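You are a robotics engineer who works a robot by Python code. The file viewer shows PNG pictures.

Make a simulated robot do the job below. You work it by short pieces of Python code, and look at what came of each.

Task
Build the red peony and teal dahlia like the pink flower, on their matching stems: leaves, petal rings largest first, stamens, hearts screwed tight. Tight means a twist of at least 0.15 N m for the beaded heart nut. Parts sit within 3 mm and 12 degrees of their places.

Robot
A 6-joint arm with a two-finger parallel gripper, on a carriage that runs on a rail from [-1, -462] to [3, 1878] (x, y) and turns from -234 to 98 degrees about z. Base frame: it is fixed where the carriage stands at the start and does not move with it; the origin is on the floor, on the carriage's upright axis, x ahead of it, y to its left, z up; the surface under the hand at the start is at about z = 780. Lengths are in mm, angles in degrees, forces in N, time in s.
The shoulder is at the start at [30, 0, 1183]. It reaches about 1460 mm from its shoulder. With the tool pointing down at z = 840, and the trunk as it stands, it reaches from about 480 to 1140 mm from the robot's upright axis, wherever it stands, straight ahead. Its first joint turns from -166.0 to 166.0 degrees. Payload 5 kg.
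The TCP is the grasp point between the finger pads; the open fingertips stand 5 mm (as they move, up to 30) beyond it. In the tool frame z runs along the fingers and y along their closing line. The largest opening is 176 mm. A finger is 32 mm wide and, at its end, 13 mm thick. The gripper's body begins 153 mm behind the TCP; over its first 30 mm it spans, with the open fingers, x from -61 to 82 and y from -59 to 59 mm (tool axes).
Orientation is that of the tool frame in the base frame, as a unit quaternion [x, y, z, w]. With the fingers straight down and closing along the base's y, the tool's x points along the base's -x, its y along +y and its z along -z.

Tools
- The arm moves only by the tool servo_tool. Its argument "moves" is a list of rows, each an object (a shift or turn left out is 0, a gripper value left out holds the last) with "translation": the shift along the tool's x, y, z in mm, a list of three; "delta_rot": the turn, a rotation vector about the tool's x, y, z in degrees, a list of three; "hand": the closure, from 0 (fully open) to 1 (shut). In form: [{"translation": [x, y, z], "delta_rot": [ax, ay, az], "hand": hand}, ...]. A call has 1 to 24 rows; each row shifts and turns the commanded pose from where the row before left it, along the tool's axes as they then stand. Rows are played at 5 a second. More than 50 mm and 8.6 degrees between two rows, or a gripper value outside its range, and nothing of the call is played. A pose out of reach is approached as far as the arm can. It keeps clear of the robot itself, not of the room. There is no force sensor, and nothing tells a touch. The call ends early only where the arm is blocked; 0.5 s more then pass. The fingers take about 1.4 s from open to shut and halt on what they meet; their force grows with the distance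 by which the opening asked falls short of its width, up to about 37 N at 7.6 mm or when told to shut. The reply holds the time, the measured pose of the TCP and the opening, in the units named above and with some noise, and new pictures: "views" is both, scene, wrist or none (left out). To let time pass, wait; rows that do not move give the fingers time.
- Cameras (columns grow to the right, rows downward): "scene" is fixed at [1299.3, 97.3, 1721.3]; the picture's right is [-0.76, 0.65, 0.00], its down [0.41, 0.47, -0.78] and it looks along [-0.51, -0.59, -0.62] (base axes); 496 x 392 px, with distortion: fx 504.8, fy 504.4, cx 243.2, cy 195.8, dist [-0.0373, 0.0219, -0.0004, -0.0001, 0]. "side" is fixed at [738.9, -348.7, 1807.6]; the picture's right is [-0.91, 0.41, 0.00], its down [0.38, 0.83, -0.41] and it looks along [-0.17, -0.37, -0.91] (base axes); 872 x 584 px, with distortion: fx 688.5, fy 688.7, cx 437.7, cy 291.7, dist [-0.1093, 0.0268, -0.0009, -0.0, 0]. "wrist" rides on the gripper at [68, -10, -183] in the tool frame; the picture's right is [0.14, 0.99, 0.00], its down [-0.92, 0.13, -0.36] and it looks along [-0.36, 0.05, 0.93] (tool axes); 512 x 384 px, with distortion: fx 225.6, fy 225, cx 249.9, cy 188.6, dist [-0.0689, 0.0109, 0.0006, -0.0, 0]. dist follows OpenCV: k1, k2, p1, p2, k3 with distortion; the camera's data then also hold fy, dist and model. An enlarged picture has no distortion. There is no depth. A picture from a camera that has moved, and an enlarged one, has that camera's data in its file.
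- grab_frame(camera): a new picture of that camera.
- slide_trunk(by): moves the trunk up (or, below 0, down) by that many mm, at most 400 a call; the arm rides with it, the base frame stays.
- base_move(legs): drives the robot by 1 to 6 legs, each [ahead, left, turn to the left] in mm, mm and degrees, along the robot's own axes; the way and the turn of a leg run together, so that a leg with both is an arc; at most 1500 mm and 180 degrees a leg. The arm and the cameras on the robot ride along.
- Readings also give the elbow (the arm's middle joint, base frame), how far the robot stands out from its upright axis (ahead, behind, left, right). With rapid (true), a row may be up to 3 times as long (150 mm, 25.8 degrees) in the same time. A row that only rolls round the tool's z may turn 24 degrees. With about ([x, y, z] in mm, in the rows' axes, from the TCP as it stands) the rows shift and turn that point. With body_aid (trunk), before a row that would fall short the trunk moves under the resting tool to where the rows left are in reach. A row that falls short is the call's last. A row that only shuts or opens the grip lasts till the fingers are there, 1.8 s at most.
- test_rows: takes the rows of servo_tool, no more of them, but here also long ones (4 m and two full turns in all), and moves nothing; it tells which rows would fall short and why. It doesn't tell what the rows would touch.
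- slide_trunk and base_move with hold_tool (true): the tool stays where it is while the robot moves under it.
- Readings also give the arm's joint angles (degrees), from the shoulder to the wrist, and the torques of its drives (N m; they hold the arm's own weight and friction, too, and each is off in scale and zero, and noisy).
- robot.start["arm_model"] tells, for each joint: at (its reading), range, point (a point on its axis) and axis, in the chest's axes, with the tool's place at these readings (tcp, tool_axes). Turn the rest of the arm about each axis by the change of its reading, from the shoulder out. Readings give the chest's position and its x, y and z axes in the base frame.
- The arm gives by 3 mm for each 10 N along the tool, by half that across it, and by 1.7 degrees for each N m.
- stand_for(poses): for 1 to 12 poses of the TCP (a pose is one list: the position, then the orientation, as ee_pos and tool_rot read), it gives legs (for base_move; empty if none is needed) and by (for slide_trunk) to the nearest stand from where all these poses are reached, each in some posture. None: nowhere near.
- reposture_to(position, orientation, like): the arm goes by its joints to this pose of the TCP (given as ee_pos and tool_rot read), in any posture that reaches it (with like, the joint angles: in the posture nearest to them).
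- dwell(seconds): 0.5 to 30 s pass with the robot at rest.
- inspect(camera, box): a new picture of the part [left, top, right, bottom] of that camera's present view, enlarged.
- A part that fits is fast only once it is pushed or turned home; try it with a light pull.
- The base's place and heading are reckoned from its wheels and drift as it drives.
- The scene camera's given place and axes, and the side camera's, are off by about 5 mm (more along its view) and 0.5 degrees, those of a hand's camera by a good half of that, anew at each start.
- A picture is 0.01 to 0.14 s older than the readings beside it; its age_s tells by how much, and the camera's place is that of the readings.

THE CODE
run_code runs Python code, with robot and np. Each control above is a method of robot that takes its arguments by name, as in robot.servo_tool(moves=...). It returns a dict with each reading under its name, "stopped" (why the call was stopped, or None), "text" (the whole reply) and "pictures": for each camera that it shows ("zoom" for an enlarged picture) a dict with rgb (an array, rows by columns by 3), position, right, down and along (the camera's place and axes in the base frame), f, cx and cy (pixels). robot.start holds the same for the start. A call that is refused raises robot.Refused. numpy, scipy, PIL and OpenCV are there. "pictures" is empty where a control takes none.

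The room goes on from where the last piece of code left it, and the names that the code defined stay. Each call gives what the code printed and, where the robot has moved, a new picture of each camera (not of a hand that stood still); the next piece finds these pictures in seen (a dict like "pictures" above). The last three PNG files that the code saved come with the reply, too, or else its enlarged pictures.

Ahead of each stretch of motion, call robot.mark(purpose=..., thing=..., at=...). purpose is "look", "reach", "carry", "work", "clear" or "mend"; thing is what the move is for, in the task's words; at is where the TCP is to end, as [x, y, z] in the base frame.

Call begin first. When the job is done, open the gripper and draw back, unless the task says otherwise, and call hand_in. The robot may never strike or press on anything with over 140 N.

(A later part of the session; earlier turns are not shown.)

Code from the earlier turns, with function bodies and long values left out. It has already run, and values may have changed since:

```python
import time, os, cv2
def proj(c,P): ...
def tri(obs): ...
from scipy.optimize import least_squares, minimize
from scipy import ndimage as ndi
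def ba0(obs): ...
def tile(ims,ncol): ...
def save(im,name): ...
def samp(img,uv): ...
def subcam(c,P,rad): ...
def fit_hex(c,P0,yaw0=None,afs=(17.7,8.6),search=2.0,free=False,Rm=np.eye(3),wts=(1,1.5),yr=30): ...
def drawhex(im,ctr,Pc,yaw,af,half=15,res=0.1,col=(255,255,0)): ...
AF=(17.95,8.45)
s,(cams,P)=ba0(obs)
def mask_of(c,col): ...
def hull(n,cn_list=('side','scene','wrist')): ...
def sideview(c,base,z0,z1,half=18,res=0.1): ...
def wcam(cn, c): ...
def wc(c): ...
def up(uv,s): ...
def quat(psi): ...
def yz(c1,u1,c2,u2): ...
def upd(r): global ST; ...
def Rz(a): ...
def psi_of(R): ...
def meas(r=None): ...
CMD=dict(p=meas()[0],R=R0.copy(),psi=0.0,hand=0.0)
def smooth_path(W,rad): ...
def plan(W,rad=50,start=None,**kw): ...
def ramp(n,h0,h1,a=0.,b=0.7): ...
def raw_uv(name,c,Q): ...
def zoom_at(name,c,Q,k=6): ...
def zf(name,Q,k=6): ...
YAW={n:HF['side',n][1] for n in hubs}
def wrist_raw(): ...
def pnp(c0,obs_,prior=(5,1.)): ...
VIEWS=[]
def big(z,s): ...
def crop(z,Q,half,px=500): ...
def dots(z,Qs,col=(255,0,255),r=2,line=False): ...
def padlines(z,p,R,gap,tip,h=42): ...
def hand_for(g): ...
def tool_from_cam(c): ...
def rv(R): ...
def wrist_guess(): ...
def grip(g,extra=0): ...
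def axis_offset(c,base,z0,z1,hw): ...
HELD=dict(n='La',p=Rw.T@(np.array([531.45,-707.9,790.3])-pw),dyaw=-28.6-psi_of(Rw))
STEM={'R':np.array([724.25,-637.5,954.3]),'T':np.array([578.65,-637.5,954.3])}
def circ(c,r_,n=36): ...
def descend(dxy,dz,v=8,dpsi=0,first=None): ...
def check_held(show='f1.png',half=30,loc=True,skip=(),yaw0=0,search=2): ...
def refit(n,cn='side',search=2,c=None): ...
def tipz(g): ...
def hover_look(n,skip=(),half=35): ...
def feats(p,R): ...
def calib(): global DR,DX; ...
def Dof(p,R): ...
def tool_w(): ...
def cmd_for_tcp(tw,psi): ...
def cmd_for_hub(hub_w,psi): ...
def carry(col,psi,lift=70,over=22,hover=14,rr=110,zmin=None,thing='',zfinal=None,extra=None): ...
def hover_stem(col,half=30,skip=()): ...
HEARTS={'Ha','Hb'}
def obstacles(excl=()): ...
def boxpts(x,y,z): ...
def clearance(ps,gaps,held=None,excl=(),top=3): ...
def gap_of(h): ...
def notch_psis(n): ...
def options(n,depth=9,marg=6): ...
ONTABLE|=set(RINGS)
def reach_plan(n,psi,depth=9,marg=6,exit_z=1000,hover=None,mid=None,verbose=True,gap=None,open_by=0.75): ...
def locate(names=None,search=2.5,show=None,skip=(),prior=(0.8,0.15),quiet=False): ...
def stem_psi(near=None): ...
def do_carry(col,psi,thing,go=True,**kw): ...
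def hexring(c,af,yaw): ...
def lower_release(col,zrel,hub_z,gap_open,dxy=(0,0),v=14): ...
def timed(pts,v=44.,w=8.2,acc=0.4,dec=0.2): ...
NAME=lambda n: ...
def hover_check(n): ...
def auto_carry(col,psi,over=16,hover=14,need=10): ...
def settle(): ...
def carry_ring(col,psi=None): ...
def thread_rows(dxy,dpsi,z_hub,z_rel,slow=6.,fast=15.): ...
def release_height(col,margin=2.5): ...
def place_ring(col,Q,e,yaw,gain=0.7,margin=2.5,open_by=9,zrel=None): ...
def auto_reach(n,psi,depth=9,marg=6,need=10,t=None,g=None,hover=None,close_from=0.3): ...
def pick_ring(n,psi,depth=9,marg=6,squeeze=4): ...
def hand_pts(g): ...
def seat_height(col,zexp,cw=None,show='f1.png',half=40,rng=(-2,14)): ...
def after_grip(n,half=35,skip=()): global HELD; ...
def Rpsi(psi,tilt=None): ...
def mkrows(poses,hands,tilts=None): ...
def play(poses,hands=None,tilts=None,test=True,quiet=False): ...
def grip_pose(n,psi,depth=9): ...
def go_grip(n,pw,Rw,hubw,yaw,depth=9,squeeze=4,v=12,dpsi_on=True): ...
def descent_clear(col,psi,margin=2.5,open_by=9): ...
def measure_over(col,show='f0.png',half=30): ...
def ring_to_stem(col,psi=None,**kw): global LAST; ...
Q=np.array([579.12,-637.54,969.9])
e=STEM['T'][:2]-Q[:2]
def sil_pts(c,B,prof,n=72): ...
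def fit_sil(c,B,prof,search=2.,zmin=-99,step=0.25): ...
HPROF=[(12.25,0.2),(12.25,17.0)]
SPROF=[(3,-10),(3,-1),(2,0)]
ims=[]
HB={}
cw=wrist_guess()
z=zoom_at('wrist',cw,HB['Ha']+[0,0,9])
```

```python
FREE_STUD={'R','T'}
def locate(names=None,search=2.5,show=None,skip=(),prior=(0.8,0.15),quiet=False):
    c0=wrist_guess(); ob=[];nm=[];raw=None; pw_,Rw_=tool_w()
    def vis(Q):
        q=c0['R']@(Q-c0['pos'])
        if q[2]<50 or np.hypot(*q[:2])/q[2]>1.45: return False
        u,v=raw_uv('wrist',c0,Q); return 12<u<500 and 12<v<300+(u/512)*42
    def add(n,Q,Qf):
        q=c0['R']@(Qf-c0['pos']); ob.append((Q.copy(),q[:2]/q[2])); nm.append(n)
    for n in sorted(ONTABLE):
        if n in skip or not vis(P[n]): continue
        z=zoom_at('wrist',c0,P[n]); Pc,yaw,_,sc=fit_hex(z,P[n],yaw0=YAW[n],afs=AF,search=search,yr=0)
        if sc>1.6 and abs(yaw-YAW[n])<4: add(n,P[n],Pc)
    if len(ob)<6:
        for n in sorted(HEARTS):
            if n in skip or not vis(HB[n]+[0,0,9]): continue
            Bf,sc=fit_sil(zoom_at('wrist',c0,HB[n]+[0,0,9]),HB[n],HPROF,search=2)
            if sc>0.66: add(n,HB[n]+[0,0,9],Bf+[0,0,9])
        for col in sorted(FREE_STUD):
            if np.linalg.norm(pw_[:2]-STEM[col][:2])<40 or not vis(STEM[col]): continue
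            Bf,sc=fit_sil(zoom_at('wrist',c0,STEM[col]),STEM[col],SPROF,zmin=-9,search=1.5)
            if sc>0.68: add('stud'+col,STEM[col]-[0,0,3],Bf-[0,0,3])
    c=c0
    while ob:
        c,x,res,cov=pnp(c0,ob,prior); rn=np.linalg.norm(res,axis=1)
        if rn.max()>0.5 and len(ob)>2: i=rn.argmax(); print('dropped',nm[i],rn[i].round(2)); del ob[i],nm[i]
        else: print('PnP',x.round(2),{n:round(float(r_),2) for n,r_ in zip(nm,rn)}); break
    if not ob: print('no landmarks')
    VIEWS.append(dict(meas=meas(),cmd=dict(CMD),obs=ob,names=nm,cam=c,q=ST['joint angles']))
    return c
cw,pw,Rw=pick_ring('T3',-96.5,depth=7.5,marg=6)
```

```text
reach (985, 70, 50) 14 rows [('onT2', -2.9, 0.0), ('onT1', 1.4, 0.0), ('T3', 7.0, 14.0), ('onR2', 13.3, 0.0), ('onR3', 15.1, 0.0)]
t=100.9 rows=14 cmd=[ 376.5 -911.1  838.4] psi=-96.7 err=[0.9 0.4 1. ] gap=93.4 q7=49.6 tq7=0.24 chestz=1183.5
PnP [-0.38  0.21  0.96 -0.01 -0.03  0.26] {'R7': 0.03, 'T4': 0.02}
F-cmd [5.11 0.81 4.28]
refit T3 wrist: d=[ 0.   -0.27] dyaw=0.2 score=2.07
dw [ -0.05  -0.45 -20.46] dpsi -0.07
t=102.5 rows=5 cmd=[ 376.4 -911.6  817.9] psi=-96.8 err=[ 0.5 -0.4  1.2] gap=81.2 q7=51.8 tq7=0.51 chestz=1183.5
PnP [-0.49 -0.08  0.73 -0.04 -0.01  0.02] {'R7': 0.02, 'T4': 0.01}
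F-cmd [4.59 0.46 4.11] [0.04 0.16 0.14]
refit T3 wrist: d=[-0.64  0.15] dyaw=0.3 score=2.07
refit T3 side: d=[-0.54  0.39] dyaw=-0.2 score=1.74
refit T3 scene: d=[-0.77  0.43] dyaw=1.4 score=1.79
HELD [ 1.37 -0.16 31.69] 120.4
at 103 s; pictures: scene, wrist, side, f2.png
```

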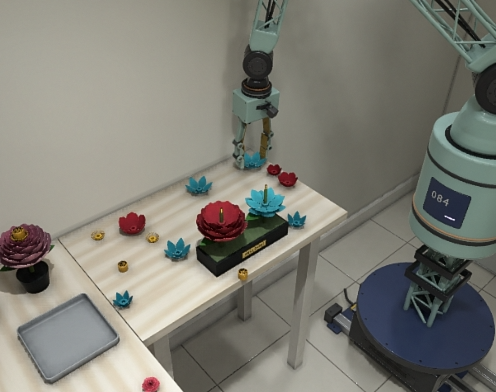

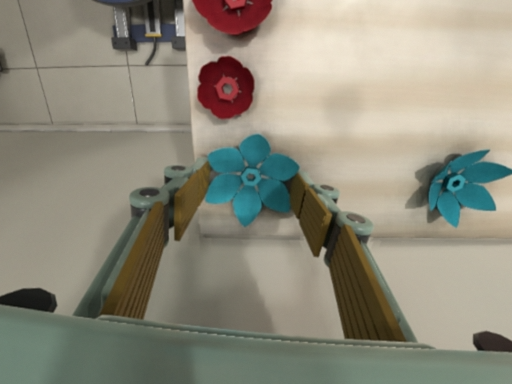

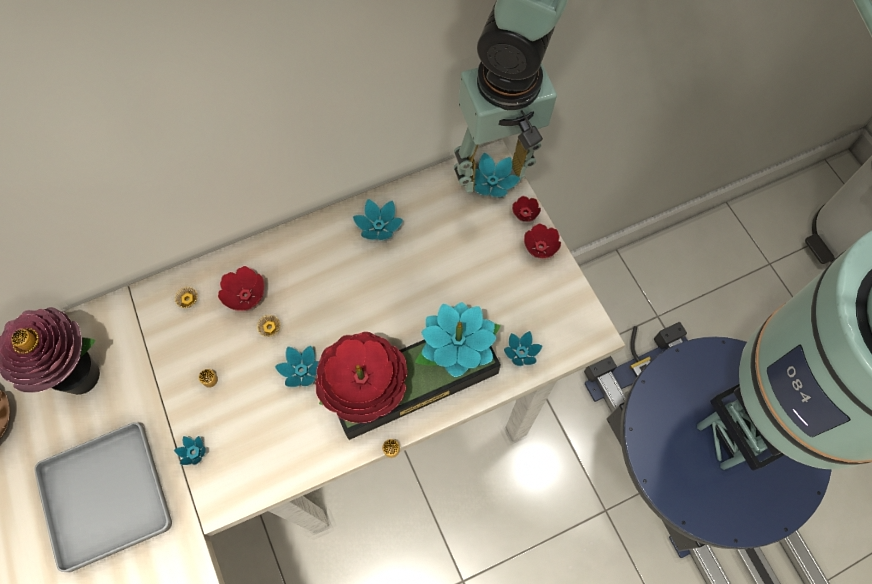

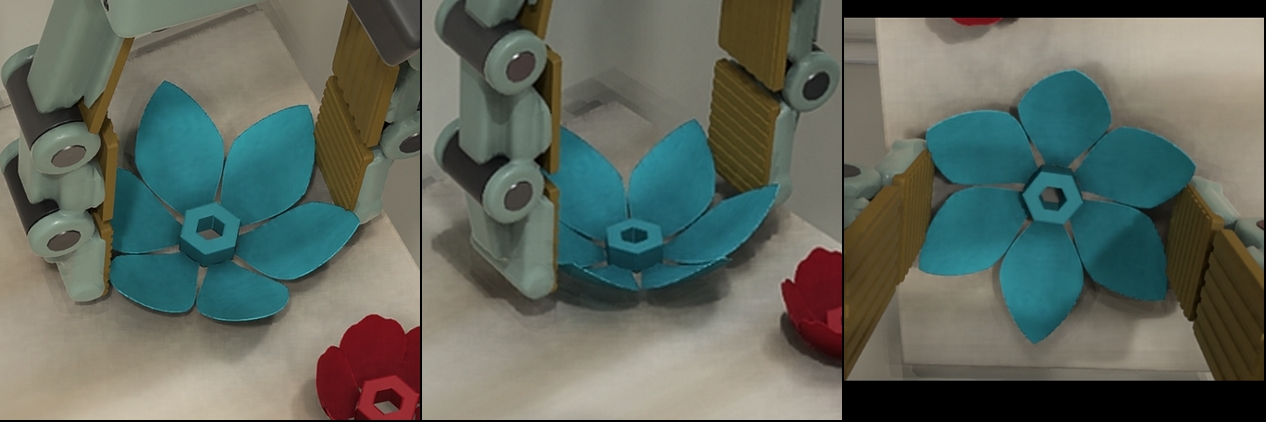

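```python
res=ring_to_stem('T',-120,margin=3)
```

```text
descent clear [('onR3', 24.9, 1.0), ('onR1', 25.9, 1.0)]
carry (60, 70) 14 rows [('stemT', 7.1, 14.0), ('R7', 14.8, 0.0), ('wall', 23.0, 1.0), ('onT2', 49.8, 14.0)]
t=105.7 rows=15 cmd=[ 576.1 -637.6  997. ] psi=-120.6 err=[-0.7  0.1  0.2] gap=81.2 q7=100.5 tq7=0.37 chestz=1183.5
PnP [-2.35 -0.13  0.7   0.07 -0.52 -0.06] {'R5': 0.1, 'R7': 0.06, 'Sa': 0.04, 'Sb': 0.03, 'T4': 0.02, 'T6': 0.09}
F-cmd [2.1  0.31 3.3 ] [ 0.15 -0.35  0.06]
hub predicted [ 578.12 -637.36  968.62]
  side [ 578.   -637.11  968.62] -1.9 0.95
  scene [ 578.03 -637.33  968.62] -1.3 1.97
  wrist [ 578.15 -637.29  968.62] -0.3 2.01
hub [ 578.16 -637.23  968.75] ['scene', 'wrist'] [0.02 0.02] corr [ 0.49 -0.27] yaw -0.3
release at 908.4 seat 903.7
t=107.8 rows=9 cmd=[ 576.5 -637.8  936.7] psi=-120.3 err=[0.4 0.5 1.4] gap=80.9 q7=101.9 tq7=0.33 chestz=1183.5
seat T expected 908.4 {'side': (-0.8, -2.5, 0.37), 'scene': (0.2, -2.5, 0.65), 'wrist': (-0.4, -2.5, 0.66)}
t=108.6 rows=1 cmd=[ 576.5 -637.8  936.7] psi=-120.3 err=[0.5 0.4 1.7] gap=89.6 q7=101.9 tq7=0.42 chestz=1183.5
seat T expected 903.7 {'side': (-0.8, -2.5, 0.37), 'scene': (-0.4, -5.0, 0.64), 'wrist': (-0.4, 0.0, 0.8)}
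at 109 s; pictures: scene, wrist, side, f0.png, f1.png
```

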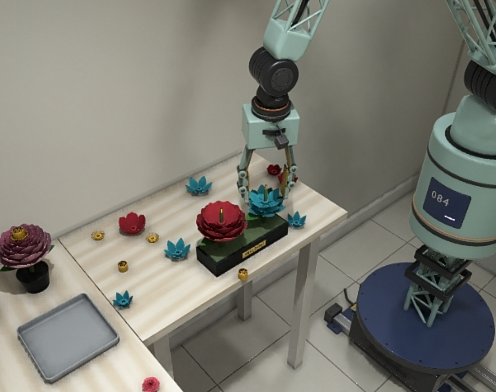

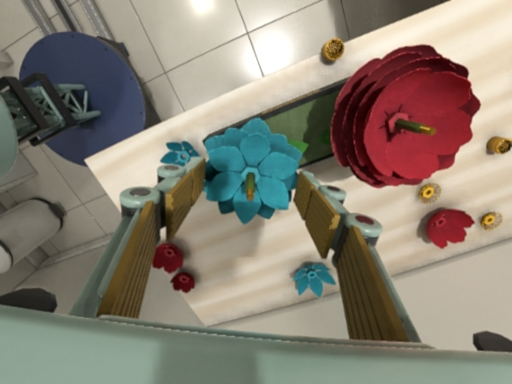

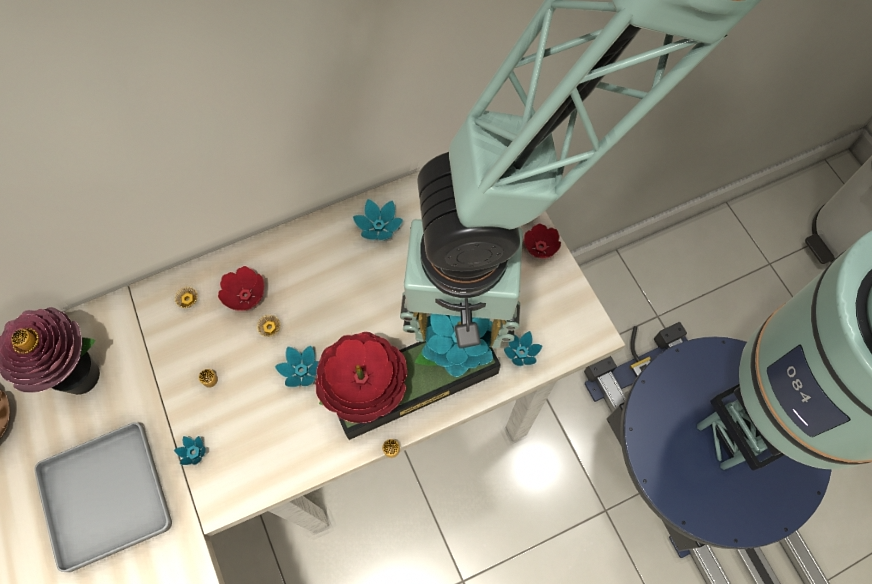

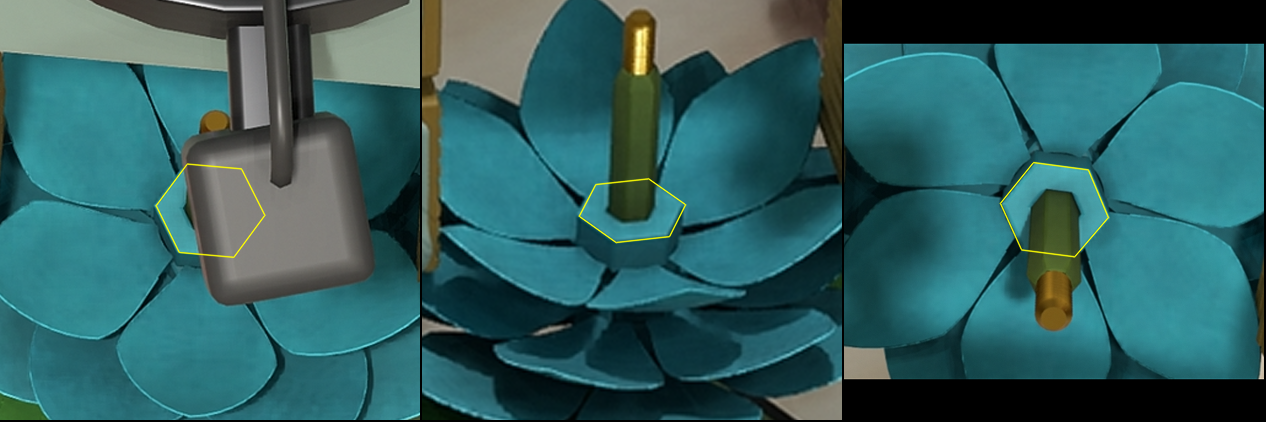

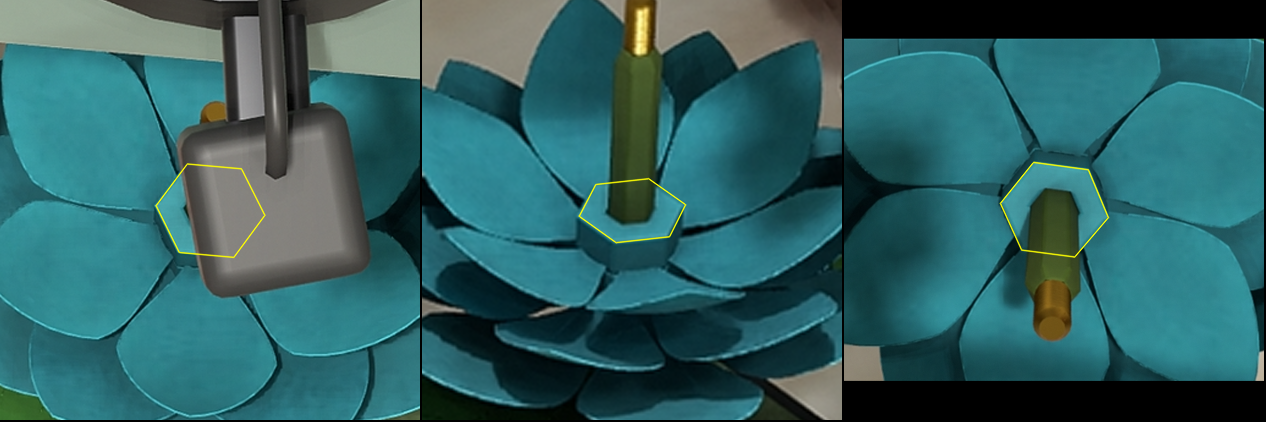

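```python
cw,pw,Rw=pick_ring('T4',-89.6,depth=8,marg=6)
res=ring_to_stem('T',-90,margin=3)
```

```text
reach (985, 70, 50) 13 rows [('onT3', -1.8, 0.4), ('onT2', 2.5, 0.0), ('T4', 6.9, 13.0), ('onT1', 16.5, 0.0), ('onR3', 24.7, 0.0)]
t=111.6 rows=13 cmd=[ 591.3 -912.   840.4] psi=-89.8 err=[ 1.5 -0.   2. ] gap=85.6 q7=51.6 tq7=0.55 chestz=1183.5
PnP [ 0.1   0.52  0.17 -0.09  0.01 -0.22] {'R5': 0.07, 'R7': 0.02, 'Sa': 0.06}
F-cmd [3.91 1.68 3.75]
refit T4 wrist: d=[-0.08 -0.04] dyaw=0.8 score=2.07
dw [  0.23  -0.23 -19.29] dpsi 0.67
t=113.6 rows=5 cmd=[ 591.5 -912.2  821.2] psi=-89.1 err=[0.7 0.2 0.8] gap=72.8 q7=51.0 tq7=0.33 chestz=1183.5
PnP [ 0.06 -0.11  0.1  -0.02 -0.02 -0.02] {'R5': 0.0}
F-cmd [4.26 1.33 3.58] [0.07 0.13 0.11]
refit T4 wrist: d=[ 0.33 -0.59] dyaw=0.5 score=2.07
refit T4 side: d=[-0.07 -0.71] dyaw=0.4 score=1.92
refit T4 scene: d=[-0.77 -1.28] dyaw=0.6 score=1.98
HELD [ 0.51  0.05 34.48] 89.9
descent clear [('onR1', 29.9, 1.0), ('onR2', 34.2, 1.0)]
carry (60, 70) 13 rows [('stemT', 7.1, 13.0), ('wall', 24.5, 1.0), ('onT3', 37.8, 13.0), ('onT2', 49.8, 13.0)]
t=116.5 rows=14 cmd=[ 575.9 -636.4  999.8] psi=-90.0 err=[1.1 1.4 1. ] gap=72.8 q7=69.7 tq7=0.4 chestz=1183.5
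PnP [-0.87  0.55 -0.72  0.06 -0.16  0.31] {'R6': 0.07, 'R7': 0.02, 'T6': 0.14, 'T7': 0.1, 'Ha': 0.13, 'Hb': 0.05}
F-cmd [2.83 0.97 2.23] [ 0.14 -0.01  0.43]
hub predicted [ 578.82 -636.68  967.52]
  side [ 578.95 -636.82  967.52] -0.0 2.05
  scene [ 578.38 -637.65  967.52] 2.1 2.01
  wrist [ 578.89 -636.61  967.52] -0.2 2.09
hub [ 579.04 -636.6   968.24] ['side', 'scene', 'wrist'] [0.05 0.3  0.3 ] corr [-0.39 -0.9 ] yaw -0.1
release at 918.4 seat 911.7
t=118.5 rows=9 cmd=[ 575.7 -637.1  949.9] psi=-89.9 err=[ 0.6 -0.2  2. ] gap=72.8 q7=71.2 tq7=0.4 chestz=1183.5
seat T expected 918.4 {'side': (1.6, 0.0, 0.82), 'scene': (1.6, 2.5, 0.76), 'wrist': (1.4, 2.5, 0.78)}
t=119.3 rows=1 cmd=[ 575.7 -637.1  949.9] psi=-89.9 err=[ 0.5 -0.2  1.5] gap=82.2 q7=71.2 tq7=0.45 chestz=1183.5
seat T expected 911.7 {'side': (-1.0, 0.0, 0.76), 'scene': (-0.4, 0.0, 0.74), 'wrist': (0.2, 0.0, 0.84)}
at 119 s; pictures: scene, wrist, side, f2.png, f0.png, f1.png
```

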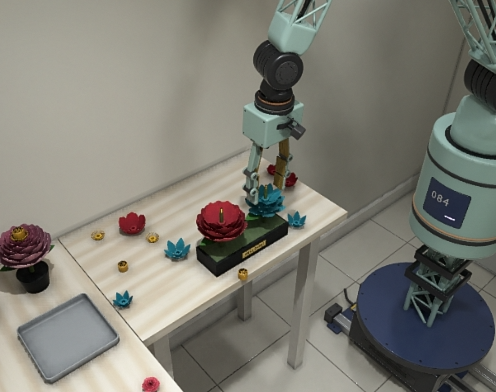

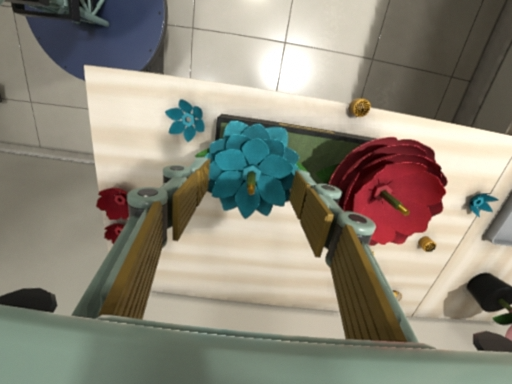

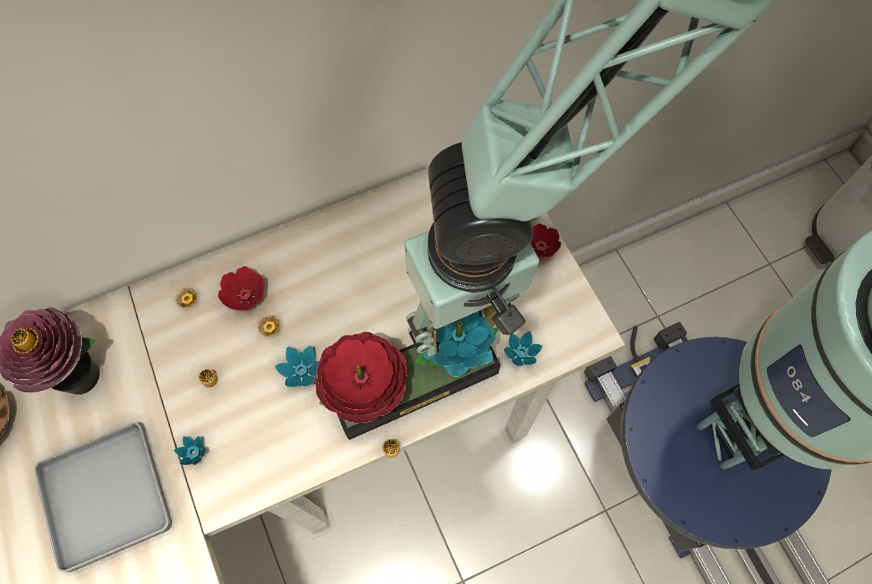

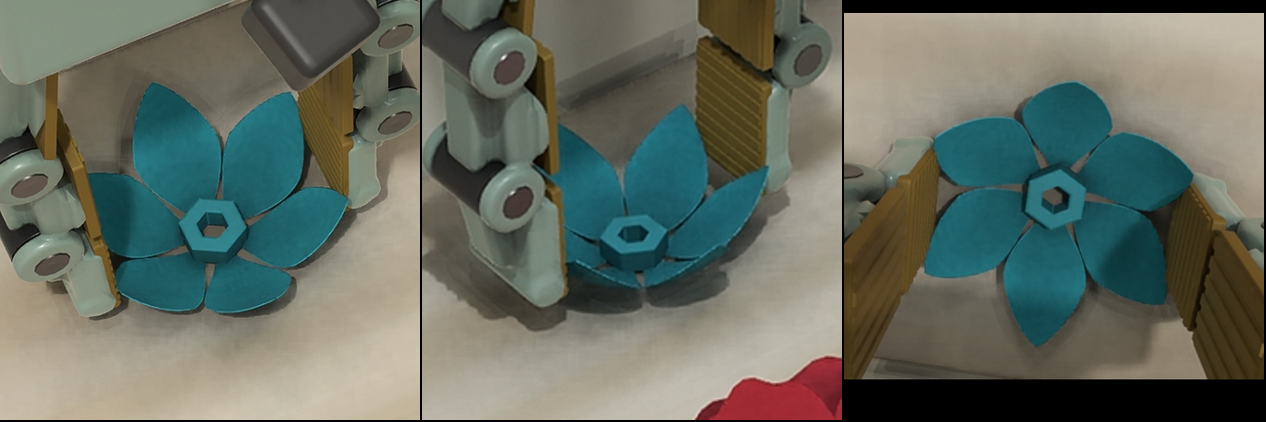

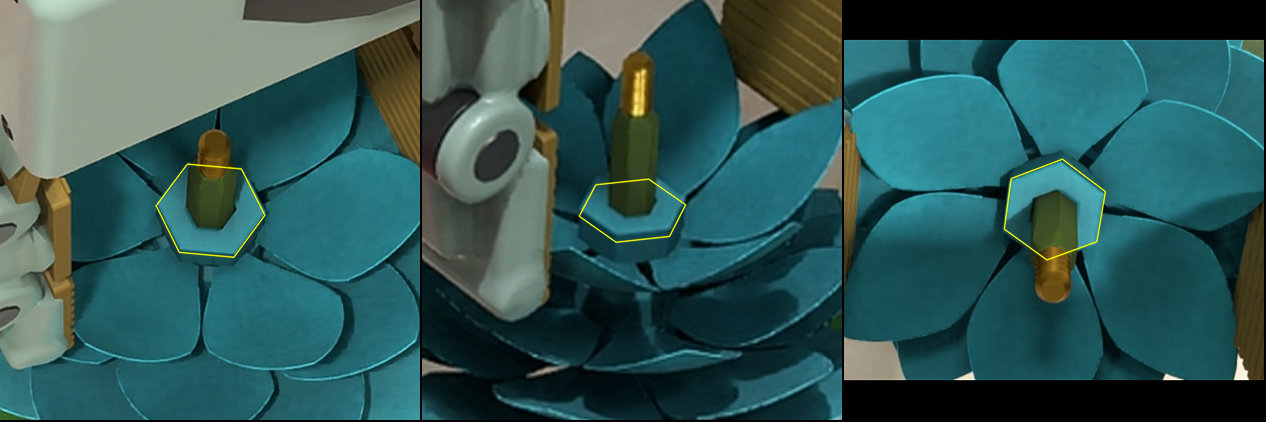

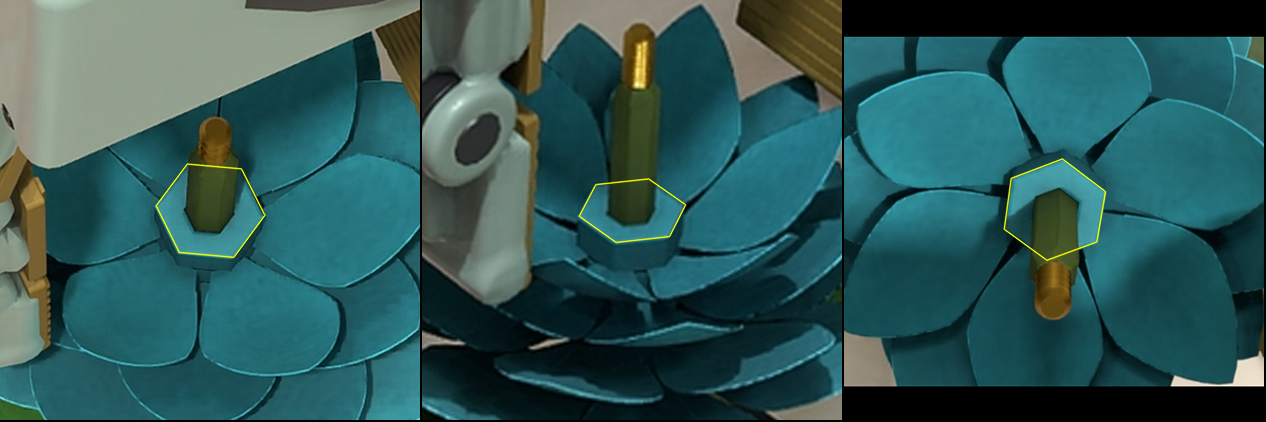

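```python
TILT=0.0
cw,pw,Rw=pick_ring('R5',-57.9,depth=8,marg=6)
res=ring_to_stem('R',-60)
```

```text
reach (985, 120, 50) 14 rows [('onT4', -0.8, 0.0), ('onT3', 3.5, 0.0), ('R5', 8.4, 14.0), ('onR4', 13.9, 4.2), ('onT2', 15.5, 0.0)]
t=122.6 rows=14 cmd=[ 839.9 -885.5  847.9] psi=-58.1 err=[-0.   1.9  1.9] gap=84.0 q7=25.1 tq7=0.47 chestz=1183.5
PnP [-0.2   0.38  0.35  0.18 -0.03 -0.11] {'Sa': 0.08, 'Sb': 0.08, 'T5': 0.03, 'T7': 0.03, 'Hb': 0.17}
F-cmd [2.98 3.16 3.76]
refit R5 wrist: d=[-0.01 -0.14] dyaw=-1.0 score=1.95
dw [  0.23  -1.07 -21.19] dpsi -0.3
t=124.0 rows=5 cmd=[ 840.2 -886.6  826.7] psi=-58.4 err=[0.8 1.1 0.5] gap=71.6 q7=25.1 tq7=0.45 chestz=1183.5
PnP [-0.39  0.7   0.27  0.01 -0.02  0.11] {'Sa': 0.15, 'Sb': 0.13, 'Hb': 0.12}
F-cmd [2.97 3.13 3.85] [0.09 0.12 0.25]
refit R5 wrist: d=[-0.36 -0.28] dyaw=-0.7 score=1.95
refit R5 side: d=[-0.44 -0.31] dyaw=0.1 score=1.90
refit R5 scene: d=[-0.45 -0.32] dyaw=-3.1 score=1.77
HELD [ 0.08 -0.3  40.28] 59.5
descent clear [('onT3', 52.4, 1.0), ('onT4', 53.5, 1.0)]
carry (60, 70) 12 rows [('stemR', 7.7, 12.0), ('onR4', 16.8, 12.0), ('Sa', 17.9, 0.0), ('onR3', 22.3, 12.0)]
t=126.8 rows=13 cmd=[ 722.4 -638.4 1005.6] psi=-59.7 err=[-1.5  0.6 -1.4] gap=71.6 q7=37.6 tq7=0.65 chestz=1183.5
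PnP [-1.12  0.25 -0.4   0.23 -0.24 -0.13] {'Sa': 0.08, 'Sb': 0.18, 'T6': 0.11, 'Ha': 0.24, 'Hb': 0.11, 'studT': 0.14}
F-cmd [1.78 1.79 2.59] [ 0.32 -0.1   0.01]
hub predicted [ 723.93 -636.47  967.86]
  side [ 724.09 -636.51  967.86] -0.5 2.06
  scene [ 724.07 -636.42  967.86] 6.5 1.13
  wrist [ 723.98 -636.53  967.86] -0.5 2.17
hub [ 724.08 -636.66  967.41] ['side', 'wrist'] [0.01 0.01] corr [ 0.17 -0.84] yaw -0.5
release at 933.6 seat 919.7
t=128.5 rows=7 cmd=[ 722.5 -639.   971.8] psi=-59.3 err=[1.3 0.8 2.1] gap=71.6 q7=36.9 tq7=0.43 chestz=1183.5
seat R expected 933.6 {'side': (1.8, -5.0, 0.71), 'scene': (2.4, 5.0, 0.44), 'wrist': (2.2, 0.0, 0.96)}
t=129.3 rows=1 cmd=[ 722.5 -639.   971.8] psi=-59.3 err=[1.4 0.8 1.6] gap=80.5 q7=36.9 tq7=0.31 chestz=1183.5
seat R expected 919.7 {'side': (-0.4, 0.0, 0.83), 'scene': (0.2, 5.0, 0.51), 'wrist': (0.4, 0.0, 0.77)}
at 129 s; pictures: scene, wrist, side, f2.png, f0.png, f1.png
```

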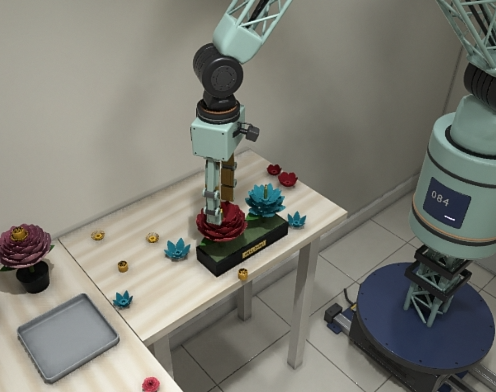

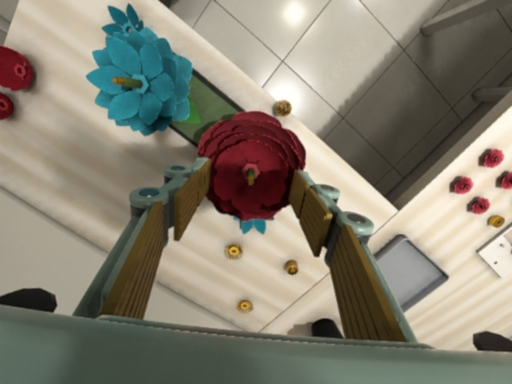

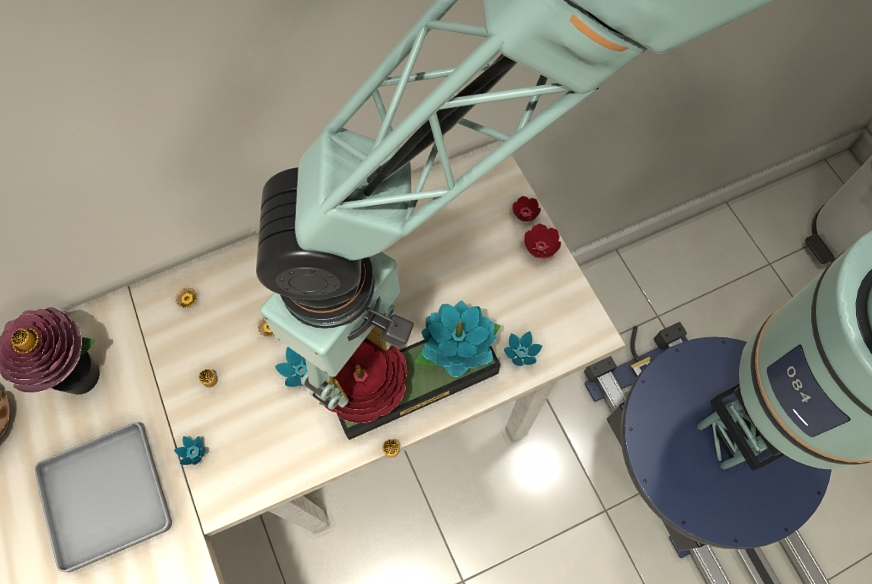

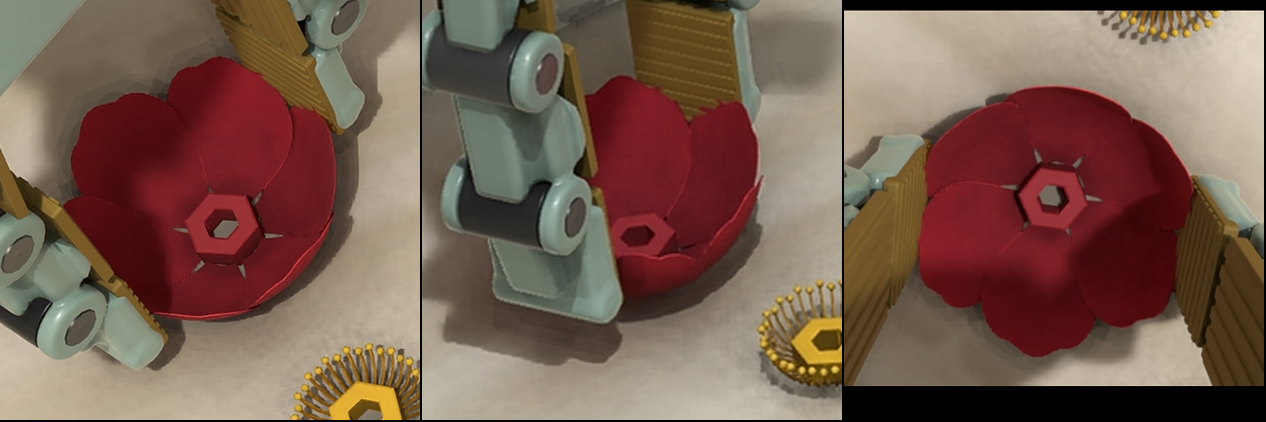

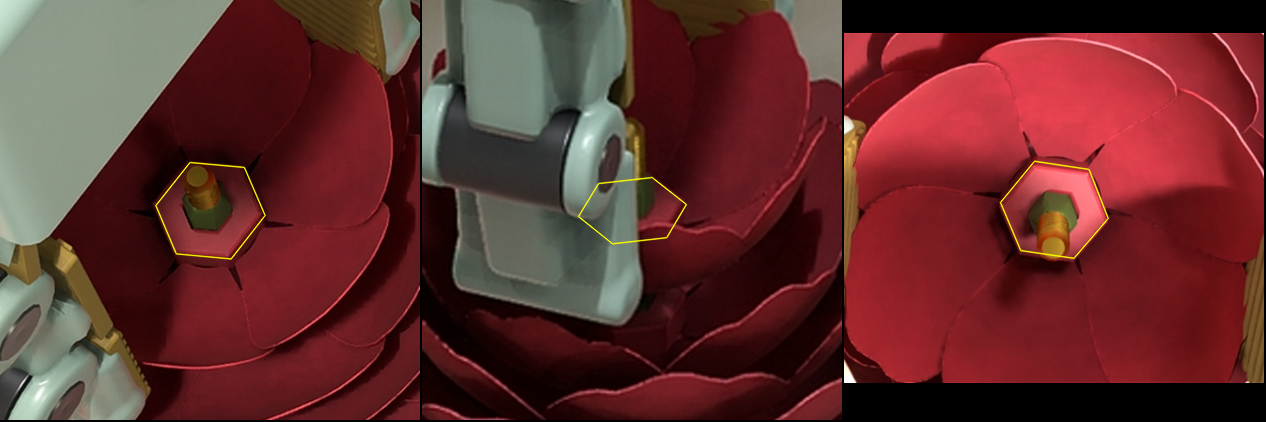

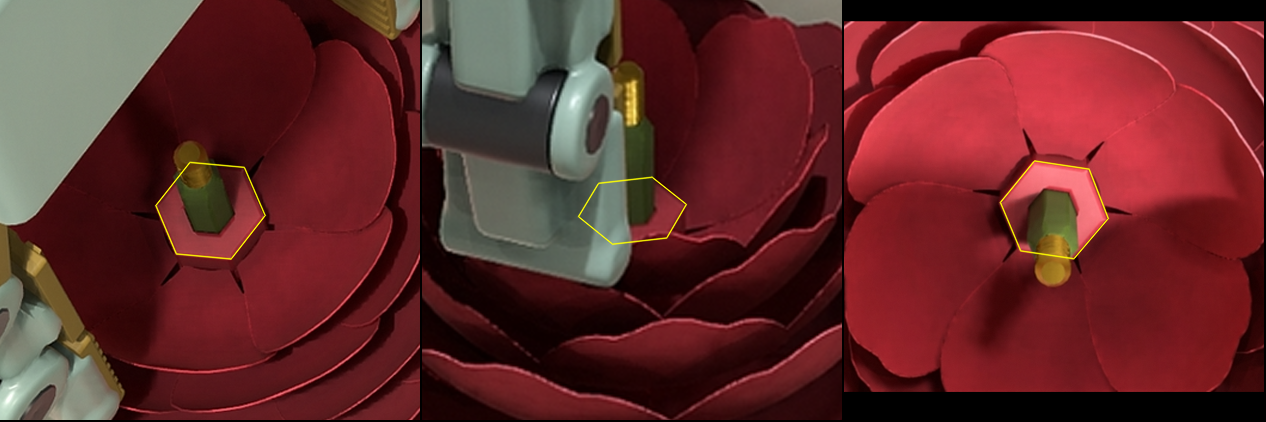

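```python
for n in('T5','T6'): options(n,depth=8)
cw,pw,Rw=pick_ring('T5',-82,depth=8,marg=6)
```

```text
T5 psi=-142.0 q7=117 [('onR1', -12.7, 1.0), ('onR2', -6.7, 1.0), ('onR3', -1.2, 1.0)]
T5 psi=-82.0 q7=57 [('onR1', 14.0, 1.0), ('onR2', 20.0, 1.0), ('onR3', 25.5, 1.0)]
T5 psi=-22.0 q7=-3 [('leafR', 16.2, 1.0), ('onR1', 22.4, 1.0), ('Sa', 24.2, 1.0)]
T5 psi=38.0 q7=-63 [('onR1', -12.7, 1.0), ('onR2', -6.7, 1.0), ('onR3', -1.2, 1.0)]
T5 psi=98.0 q7=-123 [('onR1', 14.0, 1.0), ('onR2', 20.0, 1.0), ('onR3', 25.5, 1.0)]
T5 psi=158.0 q7=-183 [('leafR', 16.2, 1.0), ('onR1', 22.4, 1.0), ('Sa', 24.2, 1.0)]
T6 psi=-137.4 q7=108 [('leafT', -16.6, 0.6), ('onT1', -13.0, 1.0), ('onT2', -9.0, 1.0)]
T6 psi=-77.4 q7=48 [('onT1', -15.3, 0.4), ('onT2', -11.3, 0.0), ('onT3', -6.3, 0.0)]
T6 psi=-17.4 q7=-12 [('leafT', 22.7, 0.4), ('stand', 23.3, 1.0), ('onT1', 33.4, 0.0)]
T6 psi=42.6 q7=-72 [('leafT', -16.6, 0.6), ('onT1', -13.0, 1.0), ('onT2', -9.0, 1.0)]
T6 psi=102.6 q7=-132 [('onT1', -15.3, 0.4), ('onT2', -11.3, 0.0), ('onT3', -6.3, 0.0)]
T6 psi=162.6 q7=-192 [('leafT', 22.7, 0.4), ('stand', 23.3, 1.0), ('onT1', 33.4, 0.0)]
reach (np.float64(993.7873894970958), 70, 100) 10 rows [('onR5', 2.6, 0.0), ('onR4', 3.8, 0.0), ('T5', 7.0, 10.0), ('onR3', 9.3, 0.0), ('onR1', 13.2, 4.6)]
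t=132.0 rows=10 cmd=[ 800.8 -727.6  841.3] psi=-82.2 err=[0.7 0.2 1.9] gap=75.8 q7=56.7 tq7=0.47 chestz=1183.5
PnP [-0.06 -0.51  0.1   0.01 -0.01  0.04] {'Sa': 0.04, 'Sb': 0.04, 'T7': 0.02}
F-cmd [2.4  1.53 3.39]
refit T5 wrist: d=[-0.01  0.03] dyaw=-0.2 score=2.07
dw [  0.03   0.48 -17.58] dpsi -0.07
t=133.5 rows=5 cmd=[ 800.9 -727.2  823.7] psi=-82.3 err=[1.1 1.4 0.5] gap=62.2 q7=56.7 tq7=0.32 chestz=1183.5
PnP [ 0.54 -0.02 -0.16 -0.03 -0.02  0.11] {'Sa': 0.02, 'T7': 0.01}
F-cmd [3.11 1.95 3.19] [0.08 0.12 0.23]
refit T5 wrist: d=[ 0.93 -0.24] dyaw=-0.7 score=2.05
refit T5 side: d=[ 0.87 -0.38] dyaw=-0.5 score=1.63
refit T5 scene: d=[ 0.88 -0.26] dyaw=0.6 score=2.07
HELD [-0.73  0.16 36.58] 59.4
at 134 s; pictures: scene, wrist, side, f2.png
```

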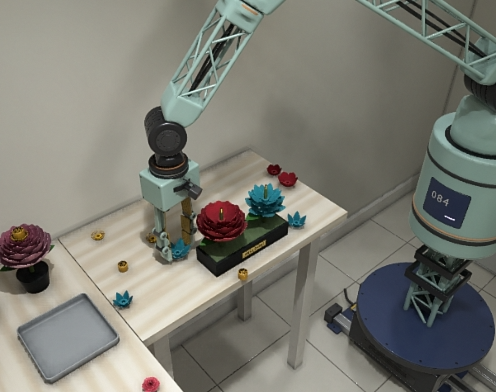

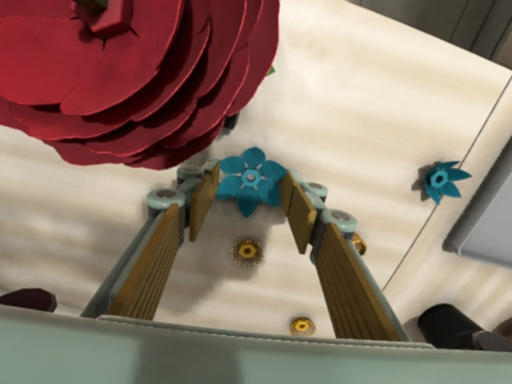

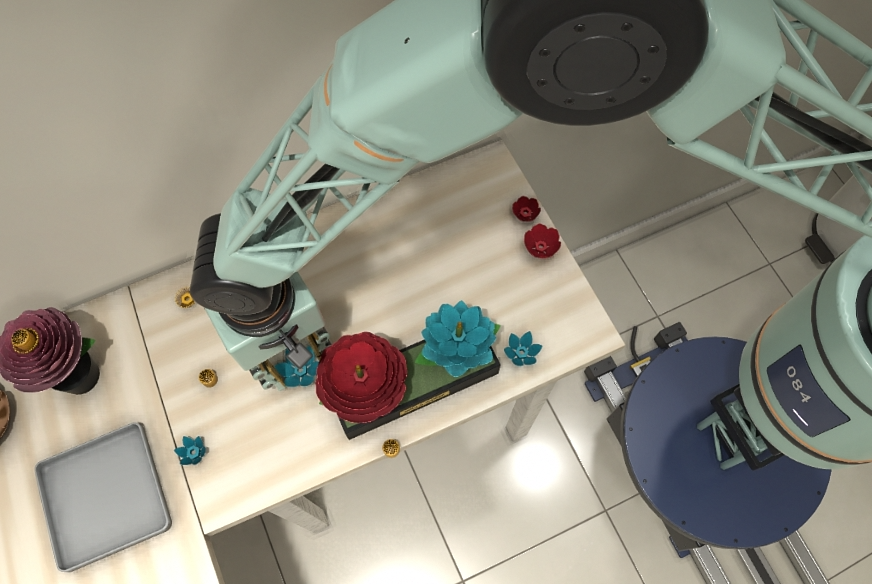

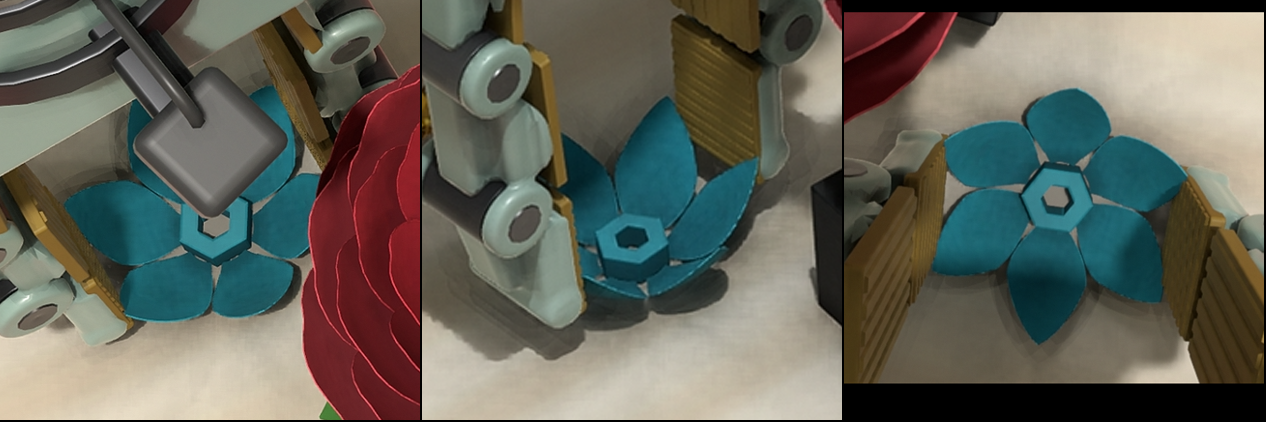

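```python
res=ring_to_stem('T',-120)
```

```text
descent clear [('onR1', 37.4, 1.0), ('onR2', 38.4, 1.0)]
carry (150, 100) 13 rows [('stemT', 7.7, 13.0), ('onR4', 10.9, 5.6), ('onR3', 12.2, 5.4), ('onR5', 12.4, 5.8)]
t=136.6 rows=14 cmd=[ 576.2 -637.4 1002. ] psi=-119.5 err=[-0.6  0.2  0.3] gap=62.2 q7=92.8 tq7=0.49 chestz=1183.5
PnP [-1.21  0.63 -0.52 -0.13 -0.09  0.09] {'R7': 0.09, 'Sa': 0.2, 'Sb': 0.16, 'T6': 0.13, 'T7': 0.02, 'Ha': 0.14, 'Hb': 0.24, 'studR': 0.12}
F-cmd [1.99 0.74 2.46] [-0.03  0.04  0.21]
hub predicted [ 577.9  -637.4   967.88]
  side [ 577.93 -637.51  967.88] -0.0 1.96
  scene [ 578.09 -637.66  967.88] 0.2 1.93
  wrist [ 577.87 -637.48  967.88] 0.7 2.09
hub [ 577.94 -637.59  967.8 ] ['side', 'scene', 'wrist'] [0.06 0.17 0.12] corr [0.71 0.09] yaw 0.3
release at 925.9 seat 919.7
t=138.5 rows=8 cmd=[ 576.7 -637.3  960.1] psi=-119.8 err=[ 0.5 -0.6  0.3] gap=62.2 q7=92.9 tq7=0.37 chestz=1183.5
seat T expected 925.9 {'side': (-0.4, 2.5, 0.61), 'scene': (-0.2, 0.0, 0.65), 'wrist': (0.4, 2.5, 0.72)}
t=139.3 rows=1 cmd=[ 576.7 -637.3  960.1] psi=-119.8 err=[ 0.4 -0.5  0.6] gap=71.6 q7=93.4 tq7=0.4 chestz=1183.5
seat T expected 919.7 {'side': (-0.8, -2.5, 0.64), 'scene': (-0.4, -2.5, 0.65), 'wrist': (-1.2, 0.0, 0.7)}
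at 139 s; pictures: scene, wrist, side, f0.png, f1.png
```

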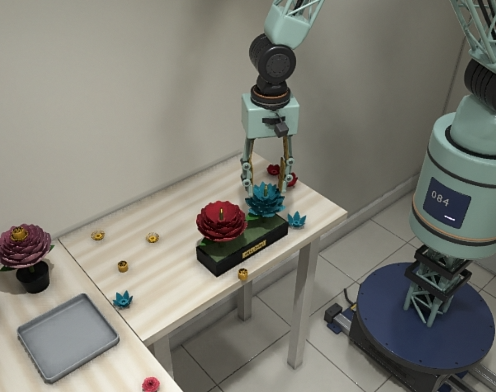

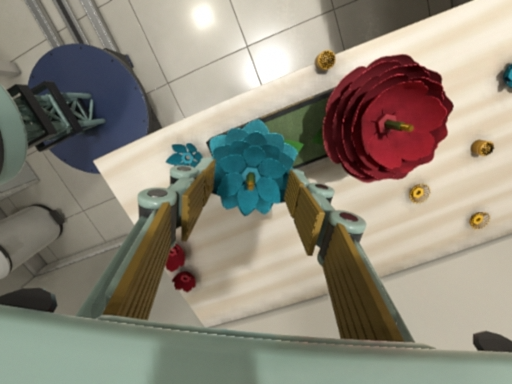

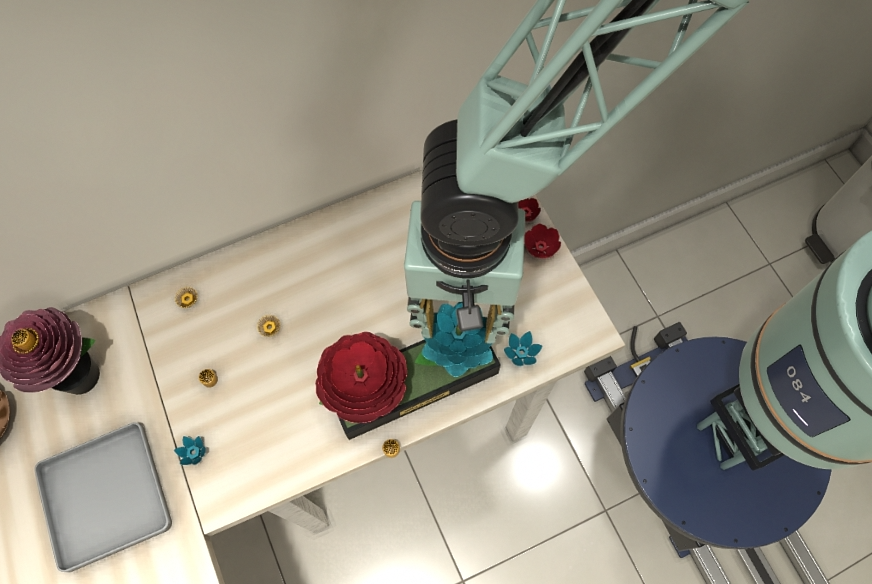

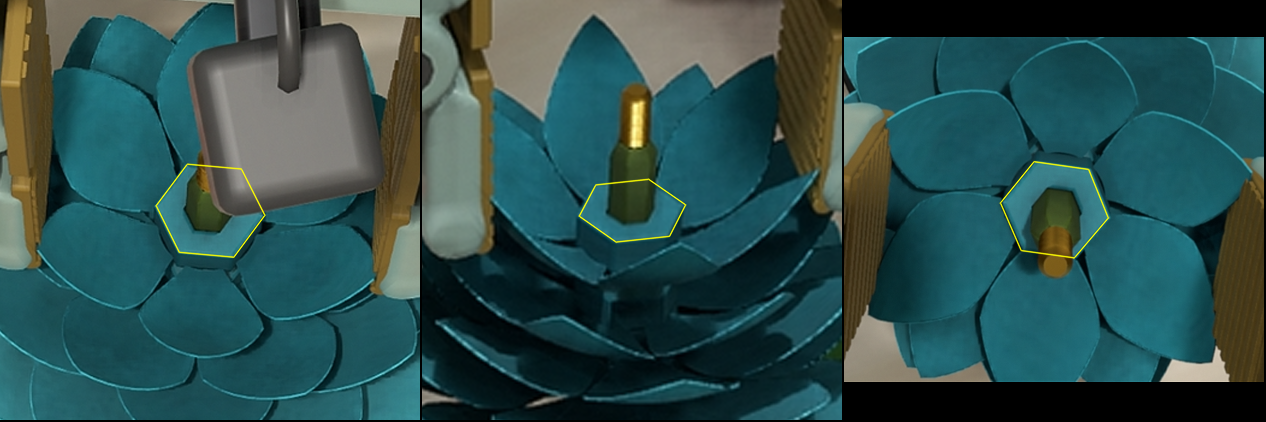

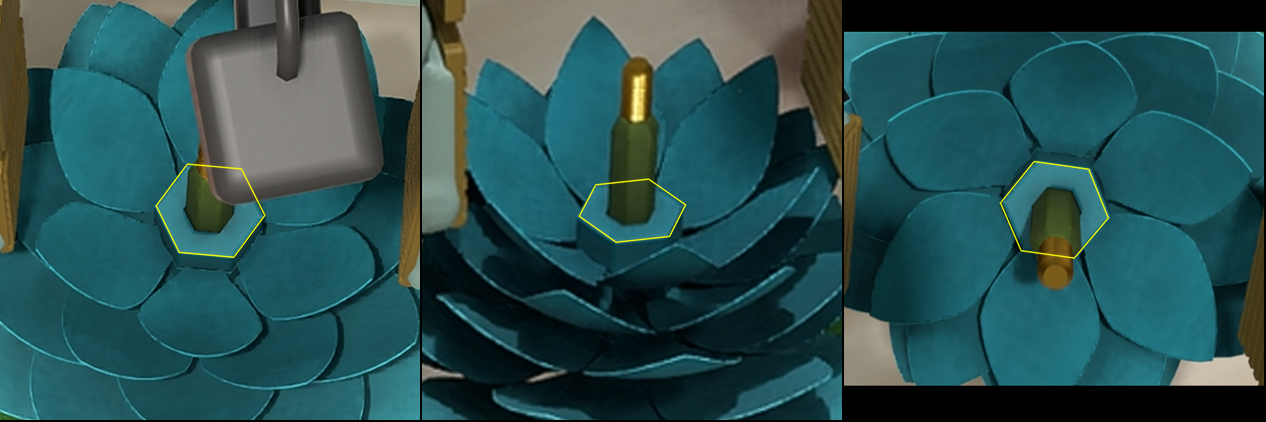

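```python
cw,pw,Rw=pick_ring('R6',-107.3,depth=7,marg=6)
res=ring_to_stem('R',-90,margin=2)
```

```text
reach (985, 70, 50) 11 rows [('onT5', -0.1, 0.0), ('onT4', 3.3, 0.0), ('R6', 8.3, 11.0), ('onT3', 12.8, 0.0), ('stemT', 16.8, 2.0)]
t=141.9 rows=11 cmd=[ 361.2 -761.9  843.2] psi=-107.5 err=[ 2.3 -2.1  0.5] gap=71.6 q7=57.6 tq7=0.09 chestz=1183.5
PnP [-0.01 -0.06  0.03 -0.01  0.    0.  ] {'R7': 0.0}
F-cmd [4.23 0.29 3.08]
refit R6 wrist: d=[-0.4   0.19] dyaw=-0.6 score=1.83
dw [ -0.33   0.28 -19.03] dpsi -0.2
t=143.7 rows=5 cmd=[ 360.8 -761.6  824.2] psi=-107.7 err=[ 0.9 -0.4  1.6] gap=58.2 q7=58.3 tq7=0.51 chestz=1183.5
PnP [-0.3   0.09 -0.03  0.01  0.04 -0.03] {'R7': 0.0}
F-cmd [3.78 0.54 3.02] [0.11 0.17 0.1 ]
refit R6 wrist: d=[-1.15  0.47] dyaw=-1.8 score=1.79
refit R6 side: d=[-1.06  0.42] dyaw=0.0 score=1.55
refit R6 scene: d=[-1.15  0.47] dyaw=-0.9 score=1.64
HELD [-0.08 -0.23 36.88] 88.5
descent clear [('onT3', 59.6, 1.0), ('onT4', 60.6, 1.0)]
carry (60, 130) 15 rows [('stemR', 7.7, 15.0), ('onR5', 13.3, 15.0), ('R7', 15.1, 0.0), ('onR4', 16.8, 15.0)]
t=147.1 rows=16 cmd=[ 722.5 -638.6 1002.2] psi=-88.7 err=[-0.7  1.4  0.4] gap=58.2 q7=66.9 tq7=0.44 chestz=1183.5
PnP [-0.83  0.61 -0.22 -0.04 -0.07  0.01] {'R7': 0.08, 'Sa': 0.15, 'T7': 0.07, 'Ha': 0.25, 'studT': 0.08}
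F-cmd [1.5  1.58 2.8 ] [0.05 0.06 0.14]
hub predicted [ 723.72 -637.05  968.14]
  side [ 723.6  -637.01  968.14] 0.8 1.91
  scene [ 723.68 -637.17  968.14] 0.5 1.86
  wrist [ 723.76 -637.03  968.14] -0.6 2.04
hub [ 723.7  -637.02  968.23] ['side', 'scene', 'wrist'] [0.11 0.07 0.05] corr [ 0.55 -0.48] yaw 0.1
release at 940.8 seat 927.7
t=148.4 rows=6 cmd=[ 722.9 -638.9  974.8] psi=-88.8 err=[-0.2  2.   1.1] gap=58.2 q7=66.9 tq7=0.39 chestz=1183.5
seat R expected 940.8 {'side': (1.2, -5.0, 0.61), 'scene': (0.2, 0.0, 0.62), 'wrist': (1.0, -5.0, 0.75)}
t=149.0 rows=1 cmd=[ 722.9 -638.9  974.8] psi=-88.8 err=[-0.1  2.   1. ] gap=67.4 q7=66.9 tq7=0.32 chestz=1183.5
seat R expected 927.7 {'side': (-0.2, -5.0, 0.64), 'scene': (-0.4, -2.5, 0.55), 'wrist': (1.2, 0.0, 0.81)}
at 149 s; pictures: scene, wrist, side, f2.png, f0.png, f1.png
```

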